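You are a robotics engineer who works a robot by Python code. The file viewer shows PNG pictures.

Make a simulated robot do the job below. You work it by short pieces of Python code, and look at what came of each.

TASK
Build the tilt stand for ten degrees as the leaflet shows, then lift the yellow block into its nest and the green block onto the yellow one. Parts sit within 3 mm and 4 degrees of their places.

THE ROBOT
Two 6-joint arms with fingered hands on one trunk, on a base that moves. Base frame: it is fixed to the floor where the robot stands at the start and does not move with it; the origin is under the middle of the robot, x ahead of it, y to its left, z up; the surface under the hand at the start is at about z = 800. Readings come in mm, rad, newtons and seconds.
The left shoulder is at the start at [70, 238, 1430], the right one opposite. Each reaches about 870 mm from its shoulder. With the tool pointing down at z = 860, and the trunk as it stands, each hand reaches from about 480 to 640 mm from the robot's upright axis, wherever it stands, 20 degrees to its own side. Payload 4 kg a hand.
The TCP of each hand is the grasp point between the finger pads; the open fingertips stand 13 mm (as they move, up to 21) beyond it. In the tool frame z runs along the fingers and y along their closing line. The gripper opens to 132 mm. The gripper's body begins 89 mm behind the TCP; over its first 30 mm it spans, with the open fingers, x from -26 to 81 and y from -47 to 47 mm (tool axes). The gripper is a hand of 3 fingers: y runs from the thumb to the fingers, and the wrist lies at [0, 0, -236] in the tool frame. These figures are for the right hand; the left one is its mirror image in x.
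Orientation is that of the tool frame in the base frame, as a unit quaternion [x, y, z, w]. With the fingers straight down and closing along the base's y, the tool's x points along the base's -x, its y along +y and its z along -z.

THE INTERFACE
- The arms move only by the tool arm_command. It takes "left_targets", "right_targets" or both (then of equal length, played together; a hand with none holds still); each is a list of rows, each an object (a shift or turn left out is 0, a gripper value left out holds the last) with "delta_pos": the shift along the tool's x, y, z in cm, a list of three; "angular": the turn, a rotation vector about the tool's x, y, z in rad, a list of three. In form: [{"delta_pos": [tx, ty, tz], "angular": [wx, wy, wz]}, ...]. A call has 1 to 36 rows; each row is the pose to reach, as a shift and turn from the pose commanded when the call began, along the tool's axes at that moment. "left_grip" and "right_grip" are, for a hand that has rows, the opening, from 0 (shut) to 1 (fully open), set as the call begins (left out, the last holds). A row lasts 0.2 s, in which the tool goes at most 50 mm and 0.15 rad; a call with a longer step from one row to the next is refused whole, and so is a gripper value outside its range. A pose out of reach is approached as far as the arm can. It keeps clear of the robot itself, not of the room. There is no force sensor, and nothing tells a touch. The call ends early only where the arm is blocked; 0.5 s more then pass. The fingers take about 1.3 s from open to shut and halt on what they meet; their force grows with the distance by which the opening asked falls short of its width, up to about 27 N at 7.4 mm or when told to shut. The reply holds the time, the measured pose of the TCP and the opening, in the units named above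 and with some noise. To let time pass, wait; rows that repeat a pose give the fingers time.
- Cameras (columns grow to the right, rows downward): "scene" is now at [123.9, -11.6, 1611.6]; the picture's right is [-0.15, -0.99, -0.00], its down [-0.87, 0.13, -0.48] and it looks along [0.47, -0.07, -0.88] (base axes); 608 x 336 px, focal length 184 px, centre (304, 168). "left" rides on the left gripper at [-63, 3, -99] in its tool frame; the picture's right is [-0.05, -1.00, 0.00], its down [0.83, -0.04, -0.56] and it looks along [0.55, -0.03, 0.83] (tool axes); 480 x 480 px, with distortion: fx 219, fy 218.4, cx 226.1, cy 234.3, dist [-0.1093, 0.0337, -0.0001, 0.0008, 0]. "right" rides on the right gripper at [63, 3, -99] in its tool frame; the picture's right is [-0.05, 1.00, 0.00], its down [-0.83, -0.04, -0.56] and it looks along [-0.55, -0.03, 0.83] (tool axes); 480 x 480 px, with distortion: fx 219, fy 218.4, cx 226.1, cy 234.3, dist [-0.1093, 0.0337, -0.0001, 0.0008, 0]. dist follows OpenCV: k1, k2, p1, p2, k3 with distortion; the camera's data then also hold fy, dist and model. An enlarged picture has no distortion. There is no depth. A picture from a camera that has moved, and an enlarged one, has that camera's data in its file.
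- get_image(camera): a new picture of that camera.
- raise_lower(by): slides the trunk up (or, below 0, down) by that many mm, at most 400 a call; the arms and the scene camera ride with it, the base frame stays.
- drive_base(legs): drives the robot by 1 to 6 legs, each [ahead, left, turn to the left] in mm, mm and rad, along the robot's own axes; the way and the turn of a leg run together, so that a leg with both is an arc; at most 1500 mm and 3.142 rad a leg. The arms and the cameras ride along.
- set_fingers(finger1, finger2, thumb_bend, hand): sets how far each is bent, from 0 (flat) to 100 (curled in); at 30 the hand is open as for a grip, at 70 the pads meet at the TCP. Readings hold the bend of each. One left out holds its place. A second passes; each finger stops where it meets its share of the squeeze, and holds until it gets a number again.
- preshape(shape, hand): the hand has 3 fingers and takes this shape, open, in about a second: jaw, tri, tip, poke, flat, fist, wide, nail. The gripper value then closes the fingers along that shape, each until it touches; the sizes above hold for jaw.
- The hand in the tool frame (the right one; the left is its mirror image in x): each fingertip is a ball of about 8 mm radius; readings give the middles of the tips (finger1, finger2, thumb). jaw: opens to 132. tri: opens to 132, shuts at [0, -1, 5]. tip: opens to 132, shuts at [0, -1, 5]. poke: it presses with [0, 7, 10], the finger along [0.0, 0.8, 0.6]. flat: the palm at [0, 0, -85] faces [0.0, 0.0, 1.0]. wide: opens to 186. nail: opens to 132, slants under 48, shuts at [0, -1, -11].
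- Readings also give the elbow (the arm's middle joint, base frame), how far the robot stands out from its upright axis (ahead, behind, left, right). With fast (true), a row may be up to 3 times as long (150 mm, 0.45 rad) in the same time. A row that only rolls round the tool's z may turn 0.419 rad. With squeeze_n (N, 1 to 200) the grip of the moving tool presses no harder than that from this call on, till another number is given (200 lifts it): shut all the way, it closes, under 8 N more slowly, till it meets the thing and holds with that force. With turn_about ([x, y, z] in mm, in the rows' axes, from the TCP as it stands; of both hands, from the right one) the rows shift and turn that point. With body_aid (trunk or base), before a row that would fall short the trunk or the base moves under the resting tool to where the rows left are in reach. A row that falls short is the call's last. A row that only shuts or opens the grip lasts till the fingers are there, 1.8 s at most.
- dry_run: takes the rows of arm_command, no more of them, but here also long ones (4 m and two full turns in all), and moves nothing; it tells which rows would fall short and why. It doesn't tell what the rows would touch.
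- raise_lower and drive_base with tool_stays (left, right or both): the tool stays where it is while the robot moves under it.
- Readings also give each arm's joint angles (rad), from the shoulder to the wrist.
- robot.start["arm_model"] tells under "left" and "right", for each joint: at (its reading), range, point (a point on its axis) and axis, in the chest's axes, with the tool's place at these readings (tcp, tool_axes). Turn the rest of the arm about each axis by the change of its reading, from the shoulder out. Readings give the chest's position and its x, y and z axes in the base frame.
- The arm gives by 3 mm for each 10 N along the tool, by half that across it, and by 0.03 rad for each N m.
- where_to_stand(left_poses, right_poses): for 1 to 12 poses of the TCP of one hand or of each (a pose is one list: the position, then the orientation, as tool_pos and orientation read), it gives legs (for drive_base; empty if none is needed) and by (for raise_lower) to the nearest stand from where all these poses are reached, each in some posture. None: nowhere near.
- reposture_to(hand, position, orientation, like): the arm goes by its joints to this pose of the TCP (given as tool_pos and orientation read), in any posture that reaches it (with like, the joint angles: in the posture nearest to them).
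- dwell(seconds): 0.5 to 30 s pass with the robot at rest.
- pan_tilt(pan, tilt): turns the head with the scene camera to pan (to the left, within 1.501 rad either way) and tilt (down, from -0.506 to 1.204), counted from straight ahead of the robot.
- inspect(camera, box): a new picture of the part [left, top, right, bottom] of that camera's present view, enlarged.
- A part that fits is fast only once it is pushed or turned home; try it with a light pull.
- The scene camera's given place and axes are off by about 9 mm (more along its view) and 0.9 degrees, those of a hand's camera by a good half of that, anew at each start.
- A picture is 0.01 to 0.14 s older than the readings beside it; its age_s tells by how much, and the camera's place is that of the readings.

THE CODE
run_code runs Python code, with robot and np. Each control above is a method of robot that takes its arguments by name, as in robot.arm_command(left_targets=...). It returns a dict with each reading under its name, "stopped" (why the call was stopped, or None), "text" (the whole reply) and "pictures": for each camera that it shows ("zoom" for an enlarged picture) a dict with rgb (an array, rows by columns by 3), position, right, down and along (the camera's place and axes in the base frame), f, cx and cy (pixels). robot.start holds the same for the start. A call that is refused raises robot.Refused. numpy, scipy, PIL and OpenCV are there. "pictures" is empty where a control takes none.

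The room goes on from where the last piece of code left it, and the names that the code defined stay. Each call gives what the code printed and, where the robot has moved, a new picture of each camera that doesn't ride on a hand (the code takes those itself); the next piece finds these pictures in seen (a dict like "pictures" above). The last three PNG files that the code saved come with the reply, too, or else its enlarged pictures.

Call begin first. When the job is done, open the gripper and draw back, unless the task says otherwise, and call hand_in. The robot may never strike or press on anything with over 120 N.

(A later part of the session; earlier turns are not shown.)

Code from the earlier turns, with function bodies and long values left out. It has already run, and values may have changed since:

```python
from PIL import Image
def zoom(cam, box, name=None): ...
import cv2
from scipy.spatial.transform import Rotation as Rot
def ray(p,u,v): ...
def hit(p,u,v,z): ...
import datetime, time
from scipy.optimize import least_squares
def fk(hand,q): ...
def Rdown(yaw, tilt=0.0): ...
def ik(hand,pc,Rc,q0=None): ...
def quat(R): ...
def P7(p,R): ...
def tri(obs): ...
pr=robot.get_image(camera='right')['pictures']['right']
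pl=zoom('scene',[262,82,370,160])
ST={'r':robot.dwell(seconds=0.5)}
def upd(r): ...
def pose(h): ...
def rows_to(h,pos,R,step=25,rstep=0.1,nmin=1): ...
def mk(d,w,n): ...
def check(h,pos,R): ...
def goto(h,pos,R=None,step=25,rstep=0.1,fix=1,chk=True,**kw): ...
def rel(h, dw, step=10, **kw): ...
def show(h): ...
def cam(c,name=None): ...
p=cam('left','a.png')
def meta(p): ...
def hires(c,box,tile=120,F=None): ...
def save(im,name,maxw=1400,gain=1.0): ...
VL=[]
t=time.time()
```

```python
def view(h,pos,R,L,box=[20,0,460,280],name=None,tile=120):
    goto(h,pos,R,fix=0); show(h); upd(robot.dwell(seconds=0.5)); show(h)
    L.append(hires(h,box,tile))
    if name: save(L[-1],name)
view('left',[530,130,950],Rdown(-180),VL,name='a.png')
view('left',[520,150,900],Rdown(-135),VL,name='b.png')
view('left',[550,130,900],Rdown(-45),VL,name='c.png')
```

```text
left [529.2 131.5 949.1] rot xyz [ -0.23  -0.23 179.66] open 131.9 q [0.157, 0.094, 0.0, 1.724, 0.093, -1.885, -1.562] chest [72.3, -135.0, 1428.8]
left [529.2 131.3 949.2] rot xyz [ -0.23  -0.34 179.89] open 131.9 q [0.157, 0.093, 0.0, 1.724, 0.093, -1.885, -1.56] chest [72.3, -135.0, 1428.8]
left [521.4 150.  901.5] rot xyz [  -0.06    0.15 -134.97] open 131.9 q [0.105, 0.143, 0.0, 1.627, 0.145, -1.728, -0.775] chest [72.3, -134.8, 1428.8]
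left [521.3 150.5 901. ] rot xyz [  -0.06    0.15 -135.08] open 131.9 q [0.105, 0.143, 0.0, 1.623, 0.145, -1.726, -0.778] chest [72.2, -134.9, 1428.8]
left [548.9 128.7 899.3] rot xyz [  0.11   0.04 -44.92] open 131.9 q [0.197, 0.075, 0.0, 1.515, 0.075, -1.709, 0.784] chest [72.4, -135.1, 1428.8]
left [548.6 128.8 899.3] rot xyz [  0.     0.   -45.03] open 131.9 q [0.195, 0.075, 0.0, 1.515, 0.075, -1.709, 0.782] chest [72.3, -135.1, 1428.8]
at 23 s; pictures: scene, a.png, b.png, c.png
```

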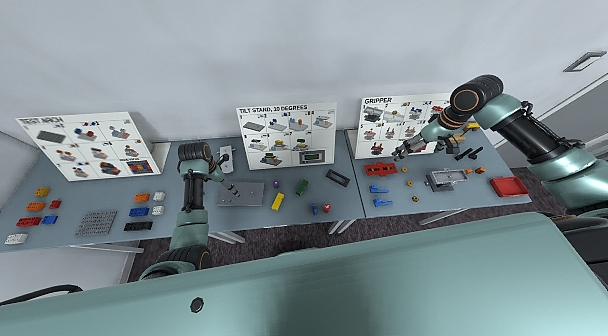

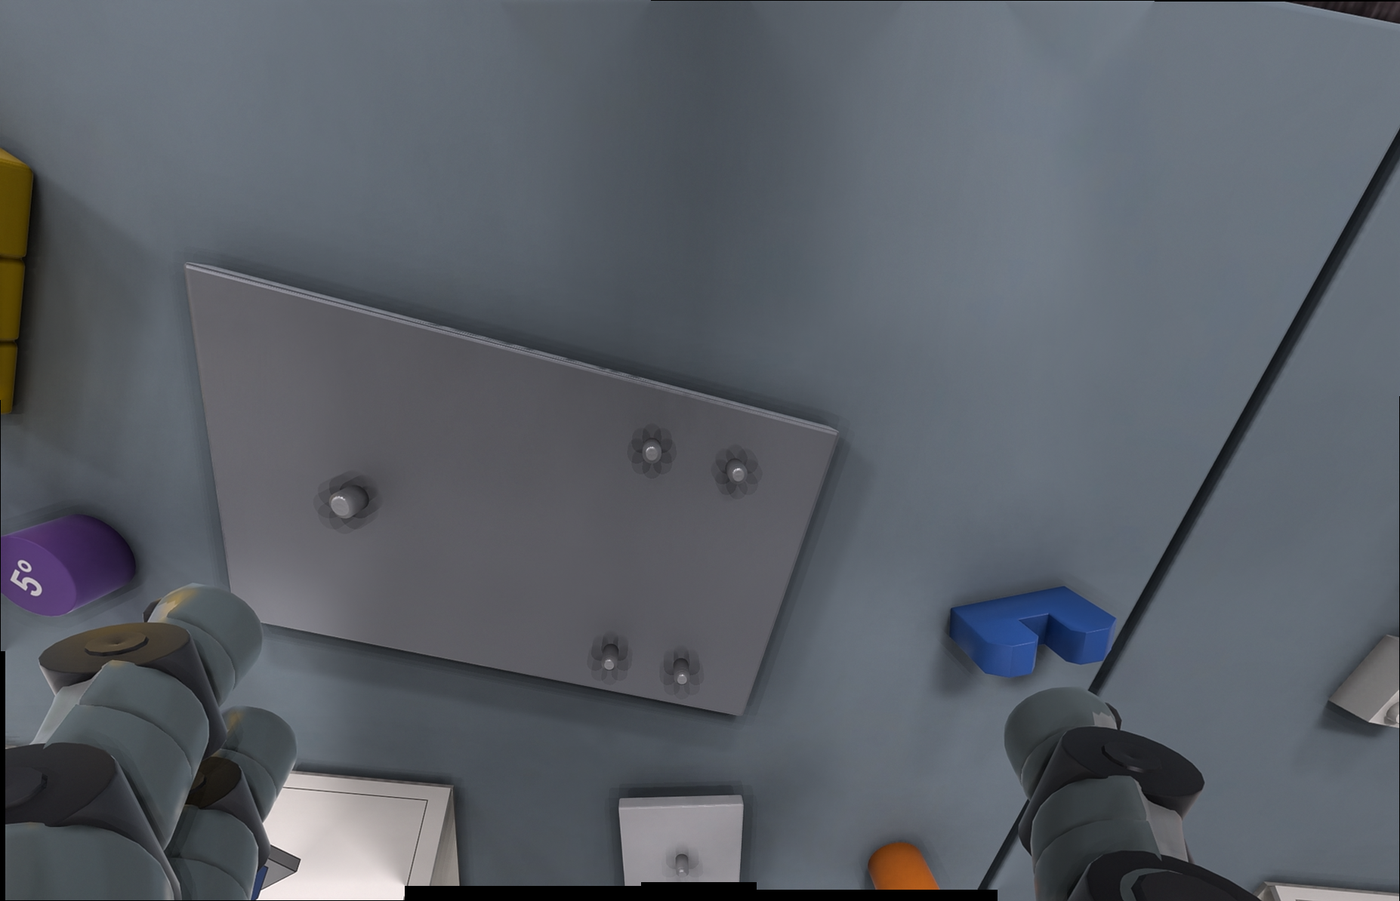

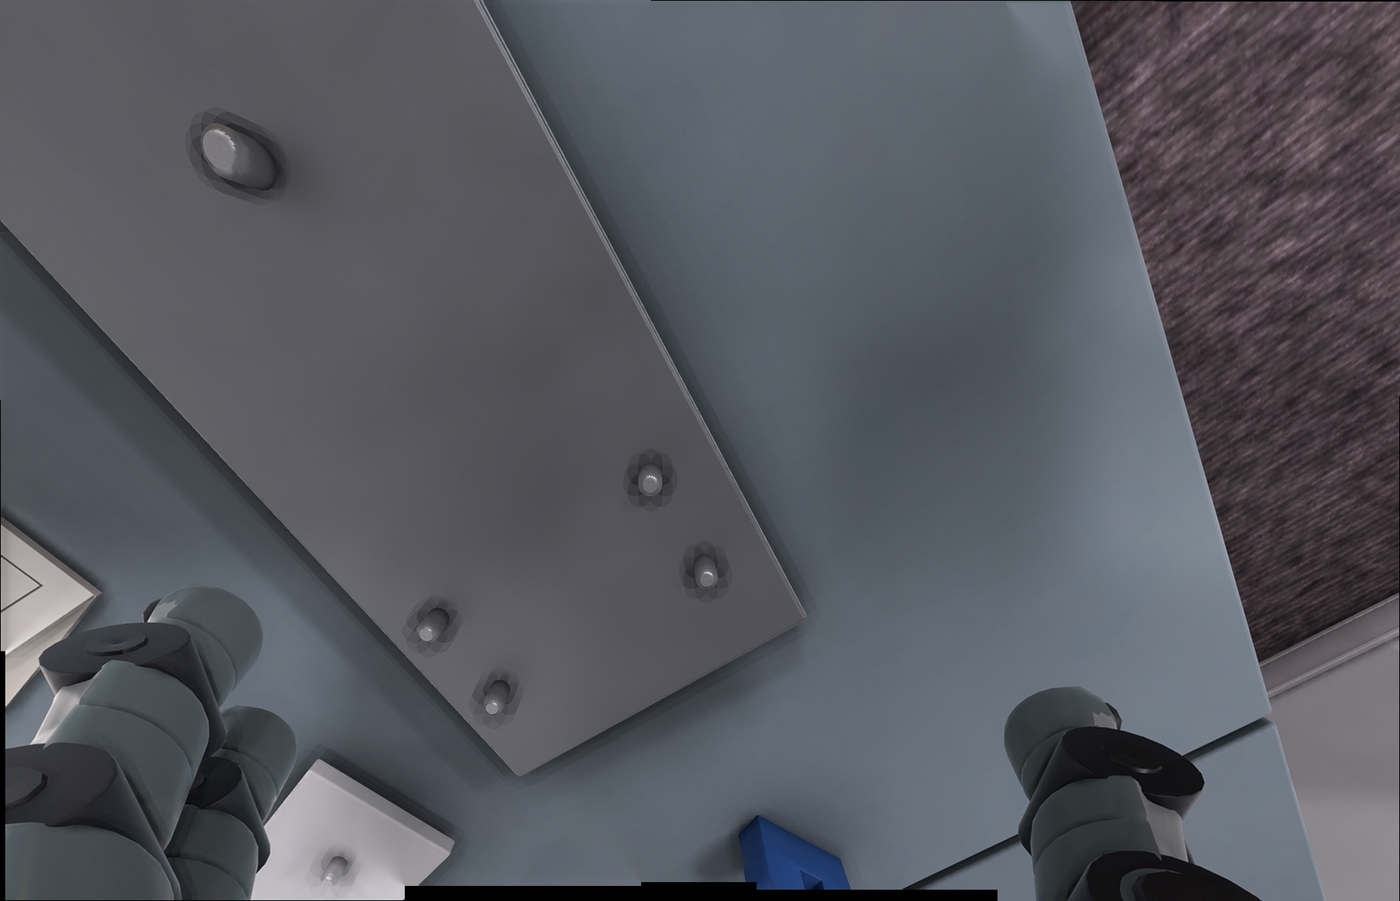

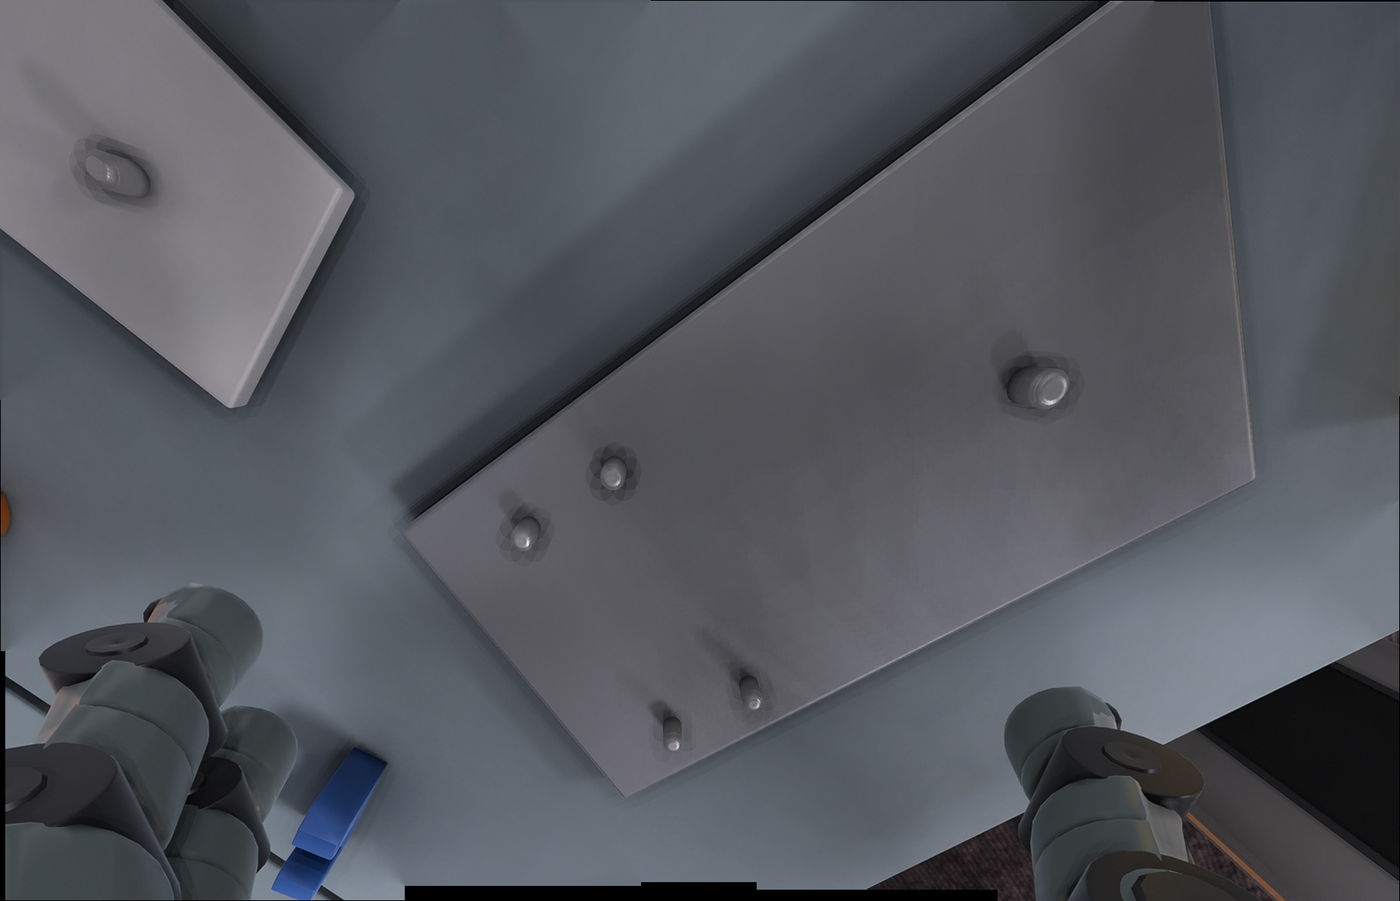

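```python
s=1854/1400
picks={0:dict(A1=(548,455),A2=(631,475),B1=(523,655),B2=(594,670),S=(852,634),c1=(469,367),c2=(1021,510),c3=(894,750),c4=(453,664),lf=(932,180)),
1:dict(A2=(540,613),A1=(540,686),B2=(754,631),B1=(741,700),S=(675,283),c2=(462,21),c3=(913,77),c4=(768,753),c1=(502,735),lf=(223,346)),
2:dict(B2=(652,452),B1=(738,473),A2=(608,664),A1=(682,678),S=(341,505),c3=(186,265),c4=(837,434),c1=(741,715),lf=(427,799)),
3:dict(S=(219,150),B2=(650,484),B1=(708,578),A2=(425,633),A1=(492,705),c4=(805,617),c1=(520,776),lf=(41,585)),
4:dict(A1=(522,541),A2=(613,479),B1=(674,745),B2=(754,703),S=(1054,388),c1=(405,535),c4=(626,797),c3=(1255,478))}
OBS=[(VL[i],n,(u+.5)*s-.5,(v+.5)*s-.5) for i in picks for n,(u,v) in picks[i].items()]
CAL={'left':np.zeros(6),'right':np.zeros(6),'scene':np.zeros(6)}
def campose(p,cal=None,dv=None):
    # cal: shift (mm) and turn (mrad) in the camera's own axes; dv: error of this view in base axes
    if cal is None: cal=CAL[p['cam']]
    if dv is None: dv=p.get('dv',np.zeros(6))
    if 'R0' not in p:
        U,_,Vt=np.linalg.svd(np.c_[p['right'],p['down'],p['along']]); p['R0']=U@Vt
    R=p['R0']; o=p['position']+R@cal[:3]+dv[:3]
    R=Rot.from_rotvec(dv[3:]/1000).as_matrix()@R@Rot.from_rotvec(cal[3:]/1000).as_matrix()
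    return o,R
def proj(p,X,cal=None,dv=None):
    o,R=campose(p,cal,dv); Y=(np.atleast_2d(X)-o)@R
    return np.c_[p['f']*Y[:,0]/Y[:,2]+p['cx'],p['f']*Y[:,1]/Y[:,2]+p['cy']]
def ray(p,u,v):
    o,R=campose(p); d=R@np.array([(u-p['cx'])/p['f'],(v-p['cy'])/p['f'],1]); return o,d/np.linalg.norm(d)
def ba(OBS,c,sp=0.6,sr=2.0,spx=1.0):
    names=sorted({o[1] for o in OBS}); views=list({id(o[0]):o[0] for o in OBS}.values()); vi={id(v):i for i,v in enumerate(views)}
    X0=np.array([tri([(p,u,v) for p,n,u,v in OBS if n==nm])[0] for nm in names])
    def un(x): return x[:6],x[6:6+6*len(views)].reshape(-1,6),x[6+6*len(views):].reshape(-1,3)
    def f(x):
        cal,dv,X=un(x); r=[]
        for p,n,u,v in OBS: r+=list((proj(p,X[names.index(n)],cal,dv[vi[id(p)]])[0]-[u,v])/spx)
        return np.r_[r,cal/np.array([4,4,4,10,10,10]),(dv/np.array([sp]*3+[sr]*3)).ravel()]
    sol=least_squares(f,np.r_[CAL[c],np.zeros(6*len(views)),X0.ravel()])
    cal,dv,X=un(sol.x); sd=np.sqrt(np.diag(np.linalg.inv(sol.jac.T@sol.jac)))
    print('rms px',np.sqrt(np.mean(sol.fun[:2*len(OBS)]**2))*spx,'cal',cal,'+-',sd[:6]); print(dv)
    for i,n in enumerate(names): print(n,X[i],'+-',un(sd)[2][i])
    return cal,dv,dict(zip(names,X)),views
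cal,dv,PT,views=ba(OBS,'left')
CAL['left']=cal
for v,d in zip(views,dv): v['dv']=d
for a,b in [('A1','A2'),('B1','B2'),('A1','B1'),('A2','B2'),('c1','c2'),('c4','c3'),('c1','c4'),('c2','c3')]:
    d=PT[b]-PT[a]; print(a,b,np.linalg.norm(d),np.degrees(np.arctan2(d[1],d[0])))
```

```text
rms px 0.8042282237285147 cal [ 2.04  3.4   2.11 -1.18 -0.79 -0.67] +- [0.78 2.33 3.36 2.29 4.97 7.4 ]
[[-0.15  0.47  0.77  0.98  0.11  0.58]
 [ 0.11  0.42 -0.12 -0.01  1.04 -0.45]
 [ 0.16 -0.01 -0.2   0.01 -0.05  1.41]
 [-0.08 -0.09  0.11 -0.05 -0.7  -0.19]
 [-0.04 -0.8  -0.56 -0.6   0.02 -1.35]]
A1 [580.39 145.57 836.23] +- [0.54 0.52 4.45]
A2 [575.54 118.15 836.81] +- [0.5  0.49 4.45]
B1 [508.07 158.43 835.86] +- [0.58 0.57 4.46]
B2 [503.42 131.08 836.33] +- [0.56 0.52 4.45]
S [523.48  32.64 837.16] +- [0.97 1.05 4.43]
c1 [602.44 172.05 824.31] +- [0.78 0.77 4.52]
c2 [568.56 -21.1  824.23] +- [1.41 1.57 4.57]
c3 [463.02  -2.71 823.27] +- [1.49 1.53 4.51]
c4 [496.71 190.26 824.2 ] +- [0.79 0.84 4.52]
lf [655.43  35.17 820.55] +- [1.43 1.41 4.54]
A1 A2 27.852479789895973 -100.02001392956457
B1 B2 27.754783229690915 -99.64816541103777
A1 B1 73.4513697320917 169.9122328400102
A2 B2 73.27211670715657 169.83691703990806
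c1 c2 196.09936349915154 -99.94970574981181
c4 c3 195.89280318474792 -99.9039122003075
c1 c4 107.28561063909878 170.22677915471536
c2 c3 107.13286728532776 170.11536051225966
at 23 s; pictures: none, as the robot has not moved
```

```python
view('left',[550,110,925],Rdown(0,-32),VL,box=[20,40,460,320])
goto('left',[535,130,940],Rdown(-98,0),fix=0)
view('left',[535,100,915],Rdown(-98,-28),VL,box=[20,40,460,320])
view('left',[545,200,890],Rdown(-98,22),VL)
def crops(items,name,half=30,k=4,cols=6,gain=1.3):
    # items: (picture, label, u, v)
    from PIL import ImageDraw
    S=2*half*k; rows=int(np.ceil(len(items)/cols)); out=Image.new('RGB',(cols*S,rows*S))
    for i,(p,lab,u,v) in enumerate(items):
        M=np.array([[k,0,S/2-k*u],[0,k,S/2-k*v]],float)
        im=cv2.warpAffine(p['rgb'],M,(S,S),flags=cv2.INTER_CUBIC).astype(float)
        lo,hi=np.percentile(im,[0.5,99.8]); im=np.clip((im-lo)/(hi-lo+1e-6)*255,0,255).astype(np.uint8)
        I=Image.fromarray(im); d=ImageDraw.Draw(I); c=S/2
        d.line([c-3,c,c+3,c],fill='red'); d.line([c,c-3,c,c+3],fill='red'); d.text((3,3),lab,fill='yellow')
        out.paste(I,((i%cols)*S,(i//cols)*S))
    out.save(name)
def mark(p,pts,name,maxw=1400):
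    from PIL import ImageDraw
    I=Image.fromarray(p['rgb']); d=ImageDraw.Draw(I)
    for n,X in pts.items():
        u,v=proj(p,X)[0]; d.ellipse([u-2,v-2,u+2,v+2],fill='red'); d.text((u+5,v+5),n,fill='yellow')
    save(np.array(I),name,maxw)
for i,n in zip([5,6,7],'abc'): mark(VL[i],PT,n+'.png'); print(VL[i]['rgb'].shape)
```

```text
left [549.7 110.5 925.4] rot xyz [ -0.26 -32.16   0.07] open 131.9 q [-0.197, 0.037, 0.0, 1.915, 0.033, -1.154, 1.588] chest [71.1, -136.1, 1429.9]
left [550.  110.5 925.4] rot xyz [ -0.13 -32.16   0.04] open 131.9 q [-0.197, 0.037, 0.0, 1.915, 0.033, -1.155, 1.587] chest [71.4, -136.0, 1429.9]
left [536.1 101.2 914.5] rot xyz [ -0.13 -28.16 -97.83] open 131.9 q [0.213, 0.276, 0.0, 1.412, 0.759, -1.71, -0.133] chest [71.3, -134.4, 1428.4]
left [536.  101.1 914.5] rot xyz [ -0.13 -28.16 -97.83] open 131.9 q [0.213, 0.276, 0.0, 1.412, 0.759, -1.71, -0.133] chest [71.3, -134.6, 1428.4]
left [545.2 197.7 889.6] rot xyz [  0.35  22.1  -98.36] open 131.9 q [0.134, 0.023, 0.0, 1.515, -0.358, -1.581, -0.164] chest [72.8, -135.2, 1430.9]
left [545.1 197.7 889.7] rot xyz [  0.37  22.09 -98.27] open 131.9 q [0.133, 0.023, 0.0, 1.517, -0.358, -1.581, -0.162] chest [72.8, -135.2, 1430.9]
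(1196, 1851, 3)
(1196, 1851, 3)
(1194, 1854, 3)
at 36 s; pictures: scene, a.png, b.png, c.png
```

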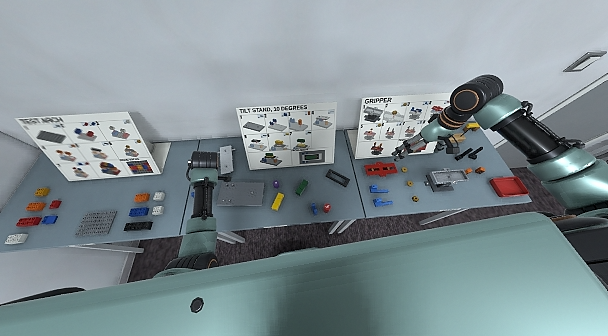

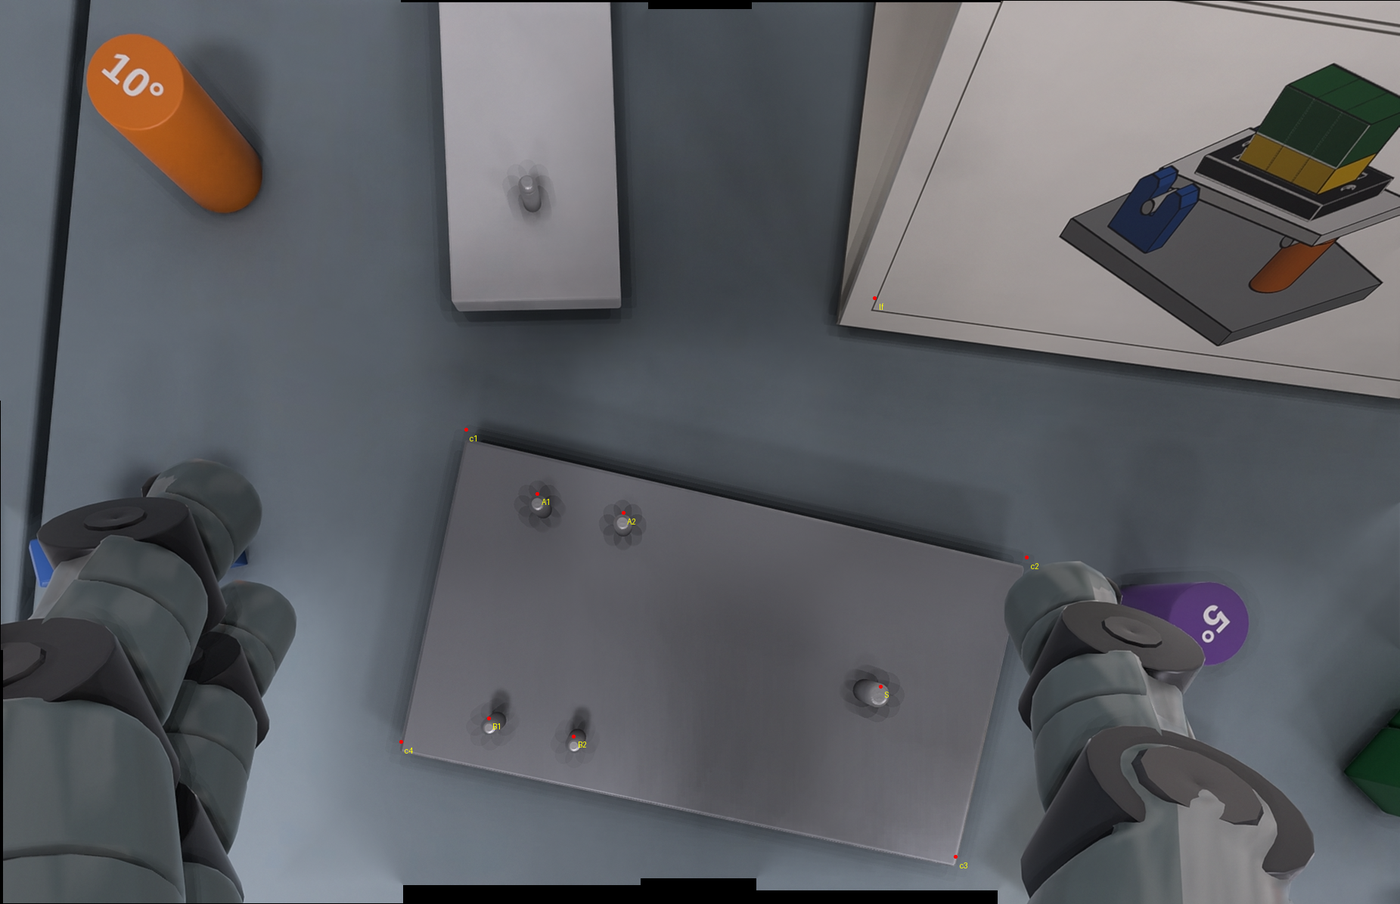

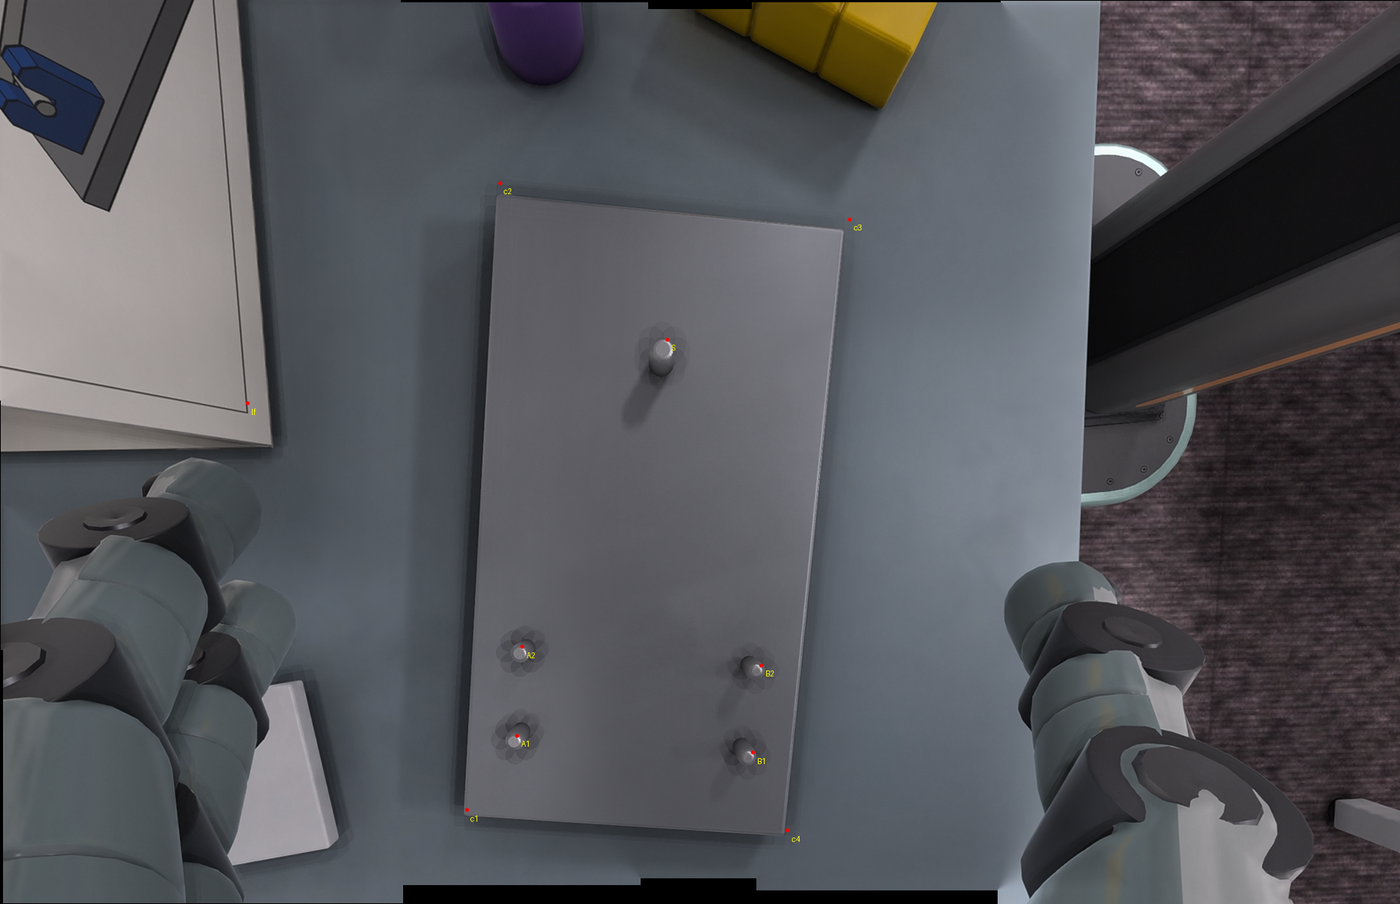

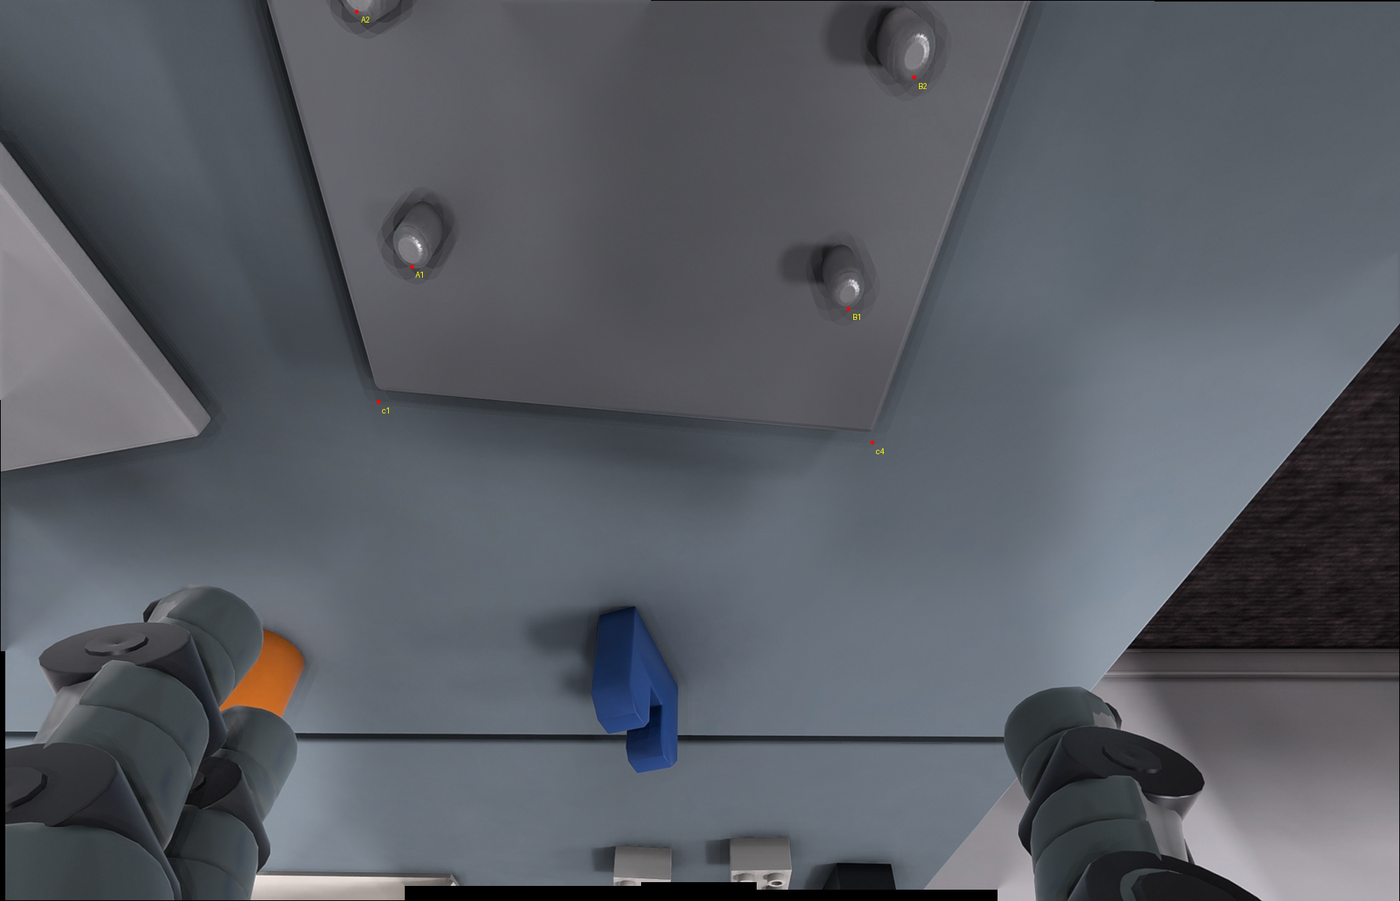

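```python
picks2={5:dict(A1=(537,504),A2=(622,523),B1=(489,727),B2=(574,745),S=(879,694),c1=(467,438),c2=(1024,567),c3=(955,864),c4=(401,750),lf=(872,310)),
6:dict(A2=(519,653),A1=(514,741),B2=(756,670),B1=(748,757),S=(663,349),c2=(497,195),c3=(843,231),c4=(784,833),c1=(464,815),lf=(247,412)),
7:dict(A1=(409,247),B1=(849,292),B2=(916,54),c1=(376,389),c4=(872,431))}
for i in picks2:
    s=VL[i]['rgb'].shape[1]/1400
    OBS+=[(VL[i],n,(u+.5)*s-.5,(v+.5)*s-.5) for n,(u,v) in picks2[i].items()]
for v in VL: v.pop('dv',None)
cal,dv,PT,views=ba(OBS,'left')
CAL['left']=cal
for v,d in zip(views,dv): v['dv']=d
for a,b in [('A1','A2'),('B1','B2'),('A1','B1'),('A2','B2'),('c1','c2'),('c4','c3'),('c1','c4'),('c2','c3')]:
    d=PT[b]-PT[a]; print(a,b,np.linalg.norm(d),np.degrees(np.arctan2(d[1],d[0])))
it=[(VL[i],f'{i}{n}',*proj(VL[i],PT[n])[0]) for i in range(8) for n in ['A1','A2','B1','B2','S']]
crops(it,'a.png',half=22,k=3,cols=10)
```

```text
rms px 0.7705942218654858 cal [ 1.74  1.03  5.62  1.71  2.28 -2.43] +- [0.42 0.6  0.88 1.69 1.99 3.32]
[[-0.01  0.44  0.65  0.92  0.8   0.17]
 [ 0.32  0.22 -0.41  0.21  0.51 -1.01]
 [ 0.29 -0.3  -0.24 -0.68 -0.6   1.31]
 [-0.05 -0.24 -0.31  0.01 -0.75 -0.26]
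 [ 0.03 -0.88 -1.02 -0.26 -0.63 -2.01]
 [-0.06  0.01 -0.07  0.04 -0.92  0.44]
 [-0.33  0.36  1.   -0.76  1.57 -0.36]
 [-0.2   0.4   0.39  0.38  0.13  1.38]]
A1 [580.73 145.58 830.06] +- [0.42 0.35 1.37]
A2 [575.92 118.02 830.73] +- [0.4  0.34 1.38]
B1 [507.88 158.37 829.67] +- [0.41 0.41 1.4 ]
B2 [503.26 130.76 830.26] +- [0.42 0.36 1.39]
S [523.74  31.74 831.37] +- [0.51 0.74 1.37]
c1 [602.96 172.39 817.98] +- [0.54 0.46 1.44]
c2 [569.24 -22.29 818.14] +- [0.69 1.08 1.55]
c3 [462.92  -4.05 817.29] +- [0.8  1.01 1.48]
c4 [496.3  190.5  817.67] +- [0.49 0.57 1.47]
lf [656.69  34.57 814.  ] +- [0.91 0.8  1.5 ]
A1 A2 27.984783323215815 -99.91376438179451
B1 B2 27.996316205394965 -99.48315146958939
A1 B1 73.97350853716142 170.0418210602161
A2 B2 73.7635850826515 170.05138960837783
c1 c2 197.57949267503903 -99.82759146448366
c4 c3 197.39026142307551 -99.73816218696099
c1 c4 108.18326184971623 170.3637351318058
c2 c3 107.87755475171654 170.26349021999033
at 36 s; pictures: a.png
```

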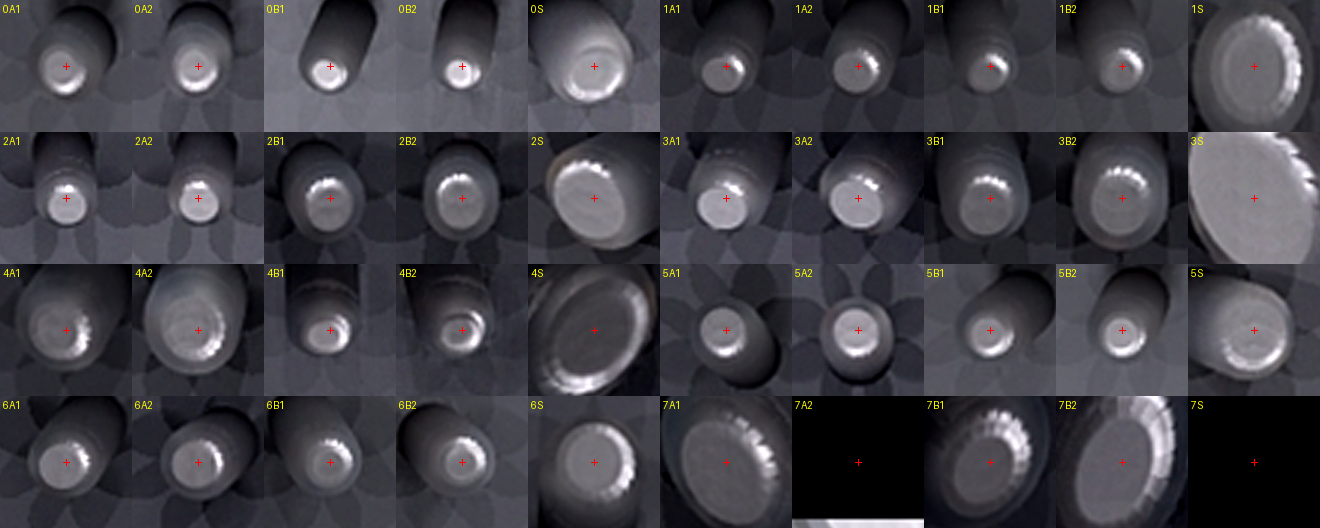

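```python
off=[(-4,2),(-3,0),(-4,7),(-3,7),(0,4),(-7,9),(-6,8),(-4,10),(-5,9),(-2,2),
(1,8),(1,7),(-1,11),(-1,7),(-5,5),(-5,10),(-3,9),(-3,13),(-3,9),(-1,3),
(-12,3),(-11,5),(-7,7),(-7,4),(-4,-2),(-4,-2),(-2,-2),(-4,4),(-3,3),(-3,5),
(-8,5),(-7,3),(-4,4),(-5,1),(-2,0),(-8,9),None,(-8,12),(-8,12),None]
OBS2=[(p,lab[1:],u+o[0]/3,v+o[1]/3) for (p,lab,u,v),o in zip(it,off) if o]+[o for o in OBS if o[1] in('c1','c2','c3','c4','lf')]
for v in VL: v.pop('dv',None)
cal,dv,PT,views=ba(OBS2,'left',sp=0.5,sr=1.5)
CAL['left']=cal
for v,d in zip(views,dv): v['dv']=d
for a,b in [('A1','A2'),('B1','B2'),('A1','B1'),('A2','B2')]:
    d=PT[b]-PT[a]; print(a,b,np.linalg.norm(d),np.degrees(np.arctan2(d[1],d[0])))
print(tri([(VL[0],273*1.3243,490*1.3243),(VL[4],387*1.3243,764*1.3243)]))
VB=[]
goto('left',[545,240,920],Rdown(-98,0),fix=0)
view('left',[555,295,885],Rdown(-80,0),VB,box=[140,60,320,240],tile=90,name='a.png')
view('left',[560,280,885],Rdown(-170,0),VB,box=[140,60,320,240],tile=90,name='b.png')
view('left',[545,280,885],Rdown(-30,0),VB,box=[140,60,320,240],tile=90,name='c.png')
print(VB[-1]['rgb'].shape)
```

```text
rms px 0.6889588464546413 cal [ 2.02  0.64  5.69  2.05  1.88 -4.28] +- [0.37 0.53 0.74 1.55 1.72 2.88]
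[[ 0.02  0.49  0.63  0.57  0.46  0.38]
 [ 0.19  0.1  -0.46 -0.21  0.02 -0.41]
 [ 0.19 -0.27 -0.19 -0.47 -0.8   0.84]
 [ 0.16 -0.29 -0.38  0.07  0.34 -0.2 ]
 [ 0.   -1.01 -0.81 -0.12 -1.26 -1.98]
 [-0.03  0.09 -0.18 -0.03  0.15  0.55]
 [-0.28  0.43  0.95 -0.03  1.04 -0.5 ]
 [-0.25  0.46  0.43  0.13  0.25  1.12]]
A1 [581.16 145.79 829.81] +- [0.36 0.29 1.17]
A2 [576.36 118.22 830.39] +- [0.34 0.28 1.18]
B1 [508.1  158.36 830.1 ] +- [0.34 0.35 1.19]
B2 [503.41 130.78 830.17] +- [0.35 0.3  1.18]
S [523.89  31.23 830.42] +- [0.43 0.63 1.17]
c1 [603.27 172.7  816.64] +- [0.46 0.39 1.23]
c2 [569.67 -23.23 816.41] +- [0.59 0.93 1.35]
c3 [462.65  -5.02 815.77] +- [0.68 0.86 1.27]
c4 [495.95 190.75 816.3 ] +- [0.41 0.49 1.26]
lf [657.43  34.24 812.72] +- [0.78 0.68 1.28]
A1 A2 27.992933533791717 -99.87604840068677
B1 B2 27.970342775962187 -99.6620720826427
A1 B1 74.13556299781402 170.24259853953345
A2 B2 74.03088511707793 170.22970718974395
(array([558.23, 255.27, 800.51]), [0.18, 0.18])
left [556.6 294.9 883.2] rot xyz [ -0.01  -0.16 -80.18] open 131.9 q [0.264, 0.443, 0.0, 1.246, 0.433, -1.536, 0.037] chest [72.0, -135.2, 1429.6]
left [556.5 294.7 883.1] rot xyz [ -0.01  -0.16 -80.18] open 131.9 q [0.262, 0.443, 0.0, 1.248, 0.431, -1.536, 0.037] chest [72.0, -135.1, 1429.6]
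left [558.  278.7 887.5] rot xyz [  -0.11    0.01 -169.9 ] open 131.9 q [0.26, 0.412, 0.0, 1.279, 0.396, -1.562, -1.51] chest [71.9, -135.2, 1429.6]
left [558.  278.6 887.4] rot xyz [  -0.11    0.01 -169.79] open 131.9 q [0.26, 0.412, 0.0, 1.279, 0.396, -1.562, -1.506] chest [72.0, -135.2, 1429.6]
left [545.4 280.9 883.6] rot xyz [ -0.22  -0.06 -30.02] open 131.9 q [0.215, 0.431, 0.0, 1.323, 0.424, -1.559, 0.946] chest [72.0, -135.2, 1429.6]
left [545.5 280.8 883.7] rot xyz [ -0.14   0.08 -30.02] open 131.9 q [0.215, 0.431, 0.0, 1.323, 0.422, -1.559, 0.944] chest [72.0, -135.2, 1429.6]
(994, 1020, 3)
at 49 s; pictures: scene, a.png, b.png, c.png
```

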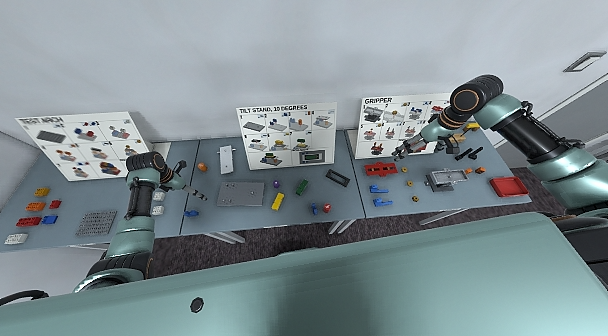

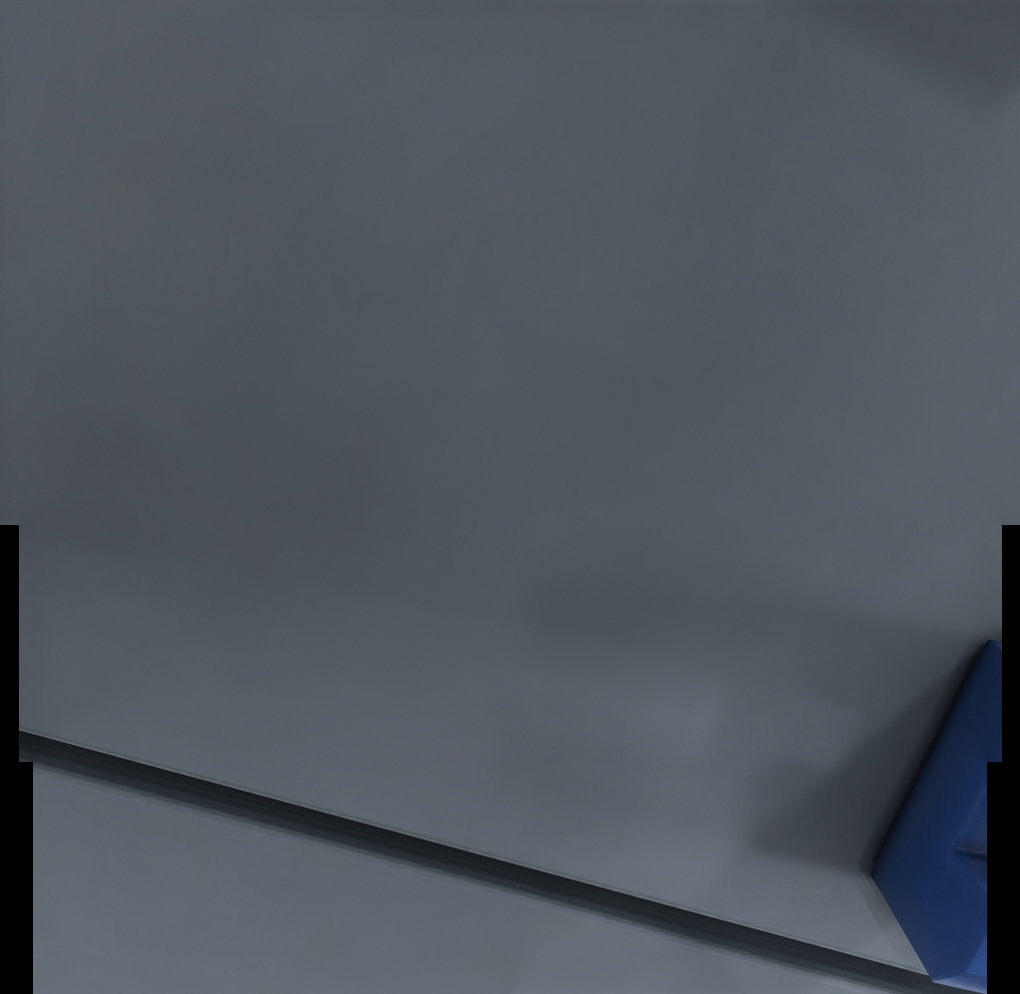

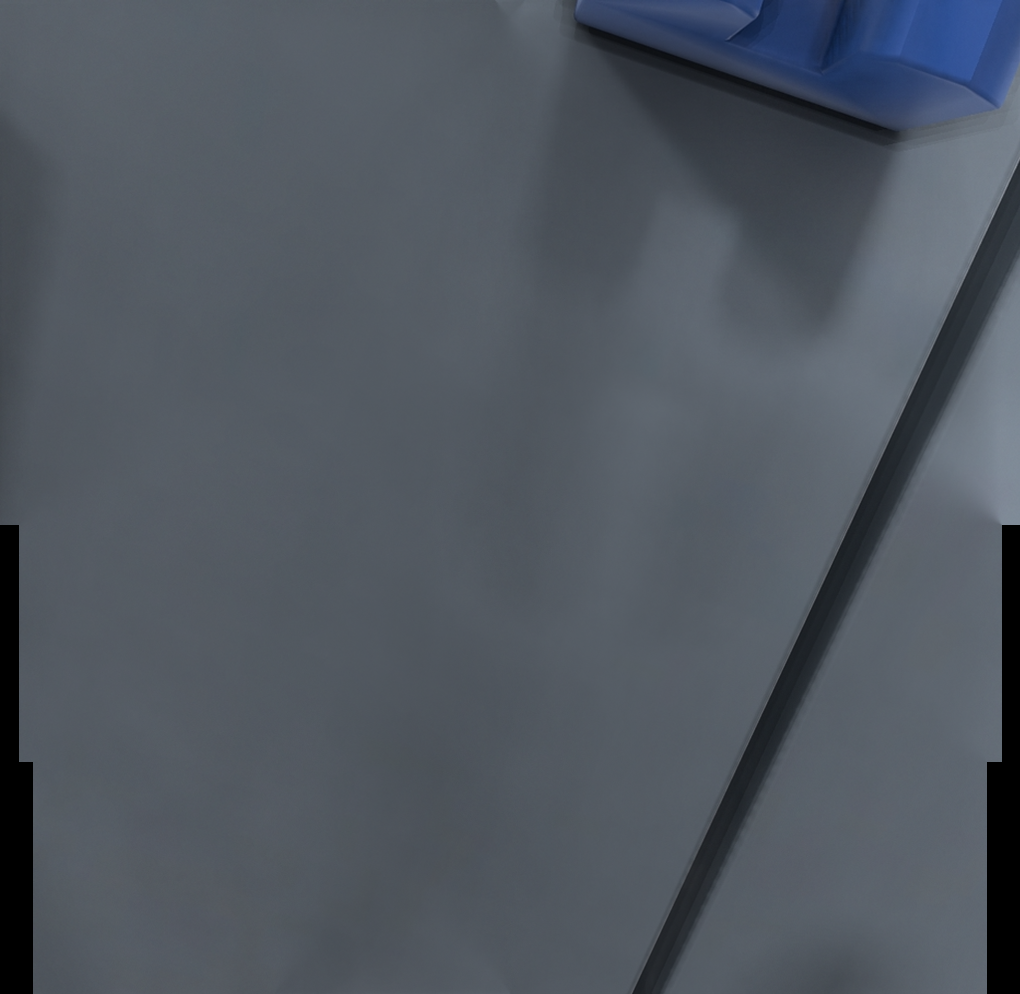

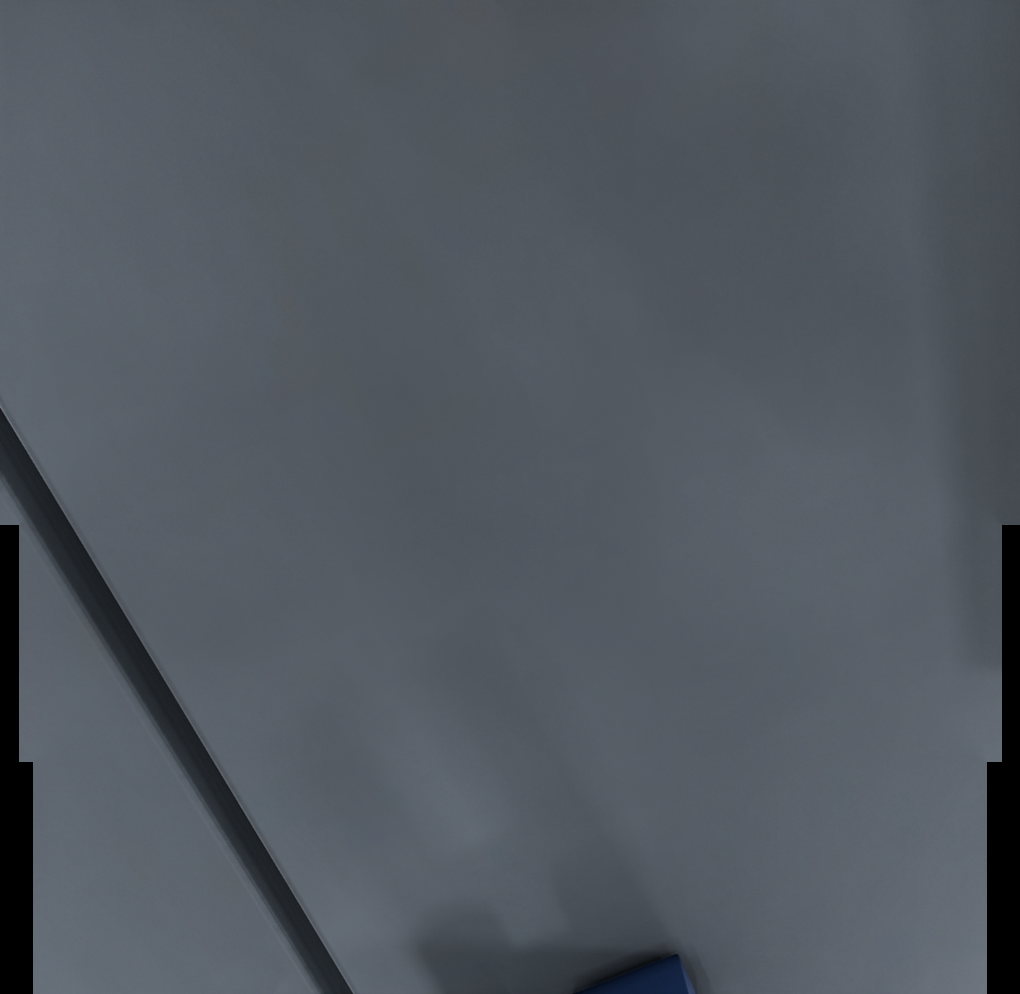

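```python
goto('left',[545,280,945],Rdown(-30,0),fix=0); show('left')
p=hires('left',[20,0,460,300]); save(p,'a.png')
ps=hires('scene',[170,135,370,235],tile=110); save(ps,'b.png')
print('old: ',tri([(VL[0],273*1.3243,490*1.3243),(VL[2],951*1.3243,640*1.3243)]), tri([(VL[7],636*1.3243,607*1.3243),(VL[4],387*1.3243,764*1.3243)]))
print('now: ',hit(VB[0],875,872,803),hit(VB[1],897,133,803),hit(VB[2],678,956,803))
print('old top', tri([(VL[7],637*1.3243,772*1.3243),(VL[2],1080*1.3243,665*1.3243)]))
```

```text
left [544.  279.2 945.2] rot xyz [ -0.03   0.11 -30.02] open 131.9 q [0.206, 0.497, 0.0, 1.508, 0.494, -1.721, 1.016] chest [71.9, -135.2, 1429.5]
old:  (array([562.9 , 245.44, 821.59]), [1.74, 1.74]) (array([558.13, 256.64, 798.36]), [0.3, 0.3])
now:  [478.65 314.95 803.  ] [480.01 315.65 803.  ] [480.44 272.13 803.  ]
old top (array([558.72, 280.15, 848.4 ]), [0.35, 0.35])
at 50 s; pictures: scene, a.png, b.png
```

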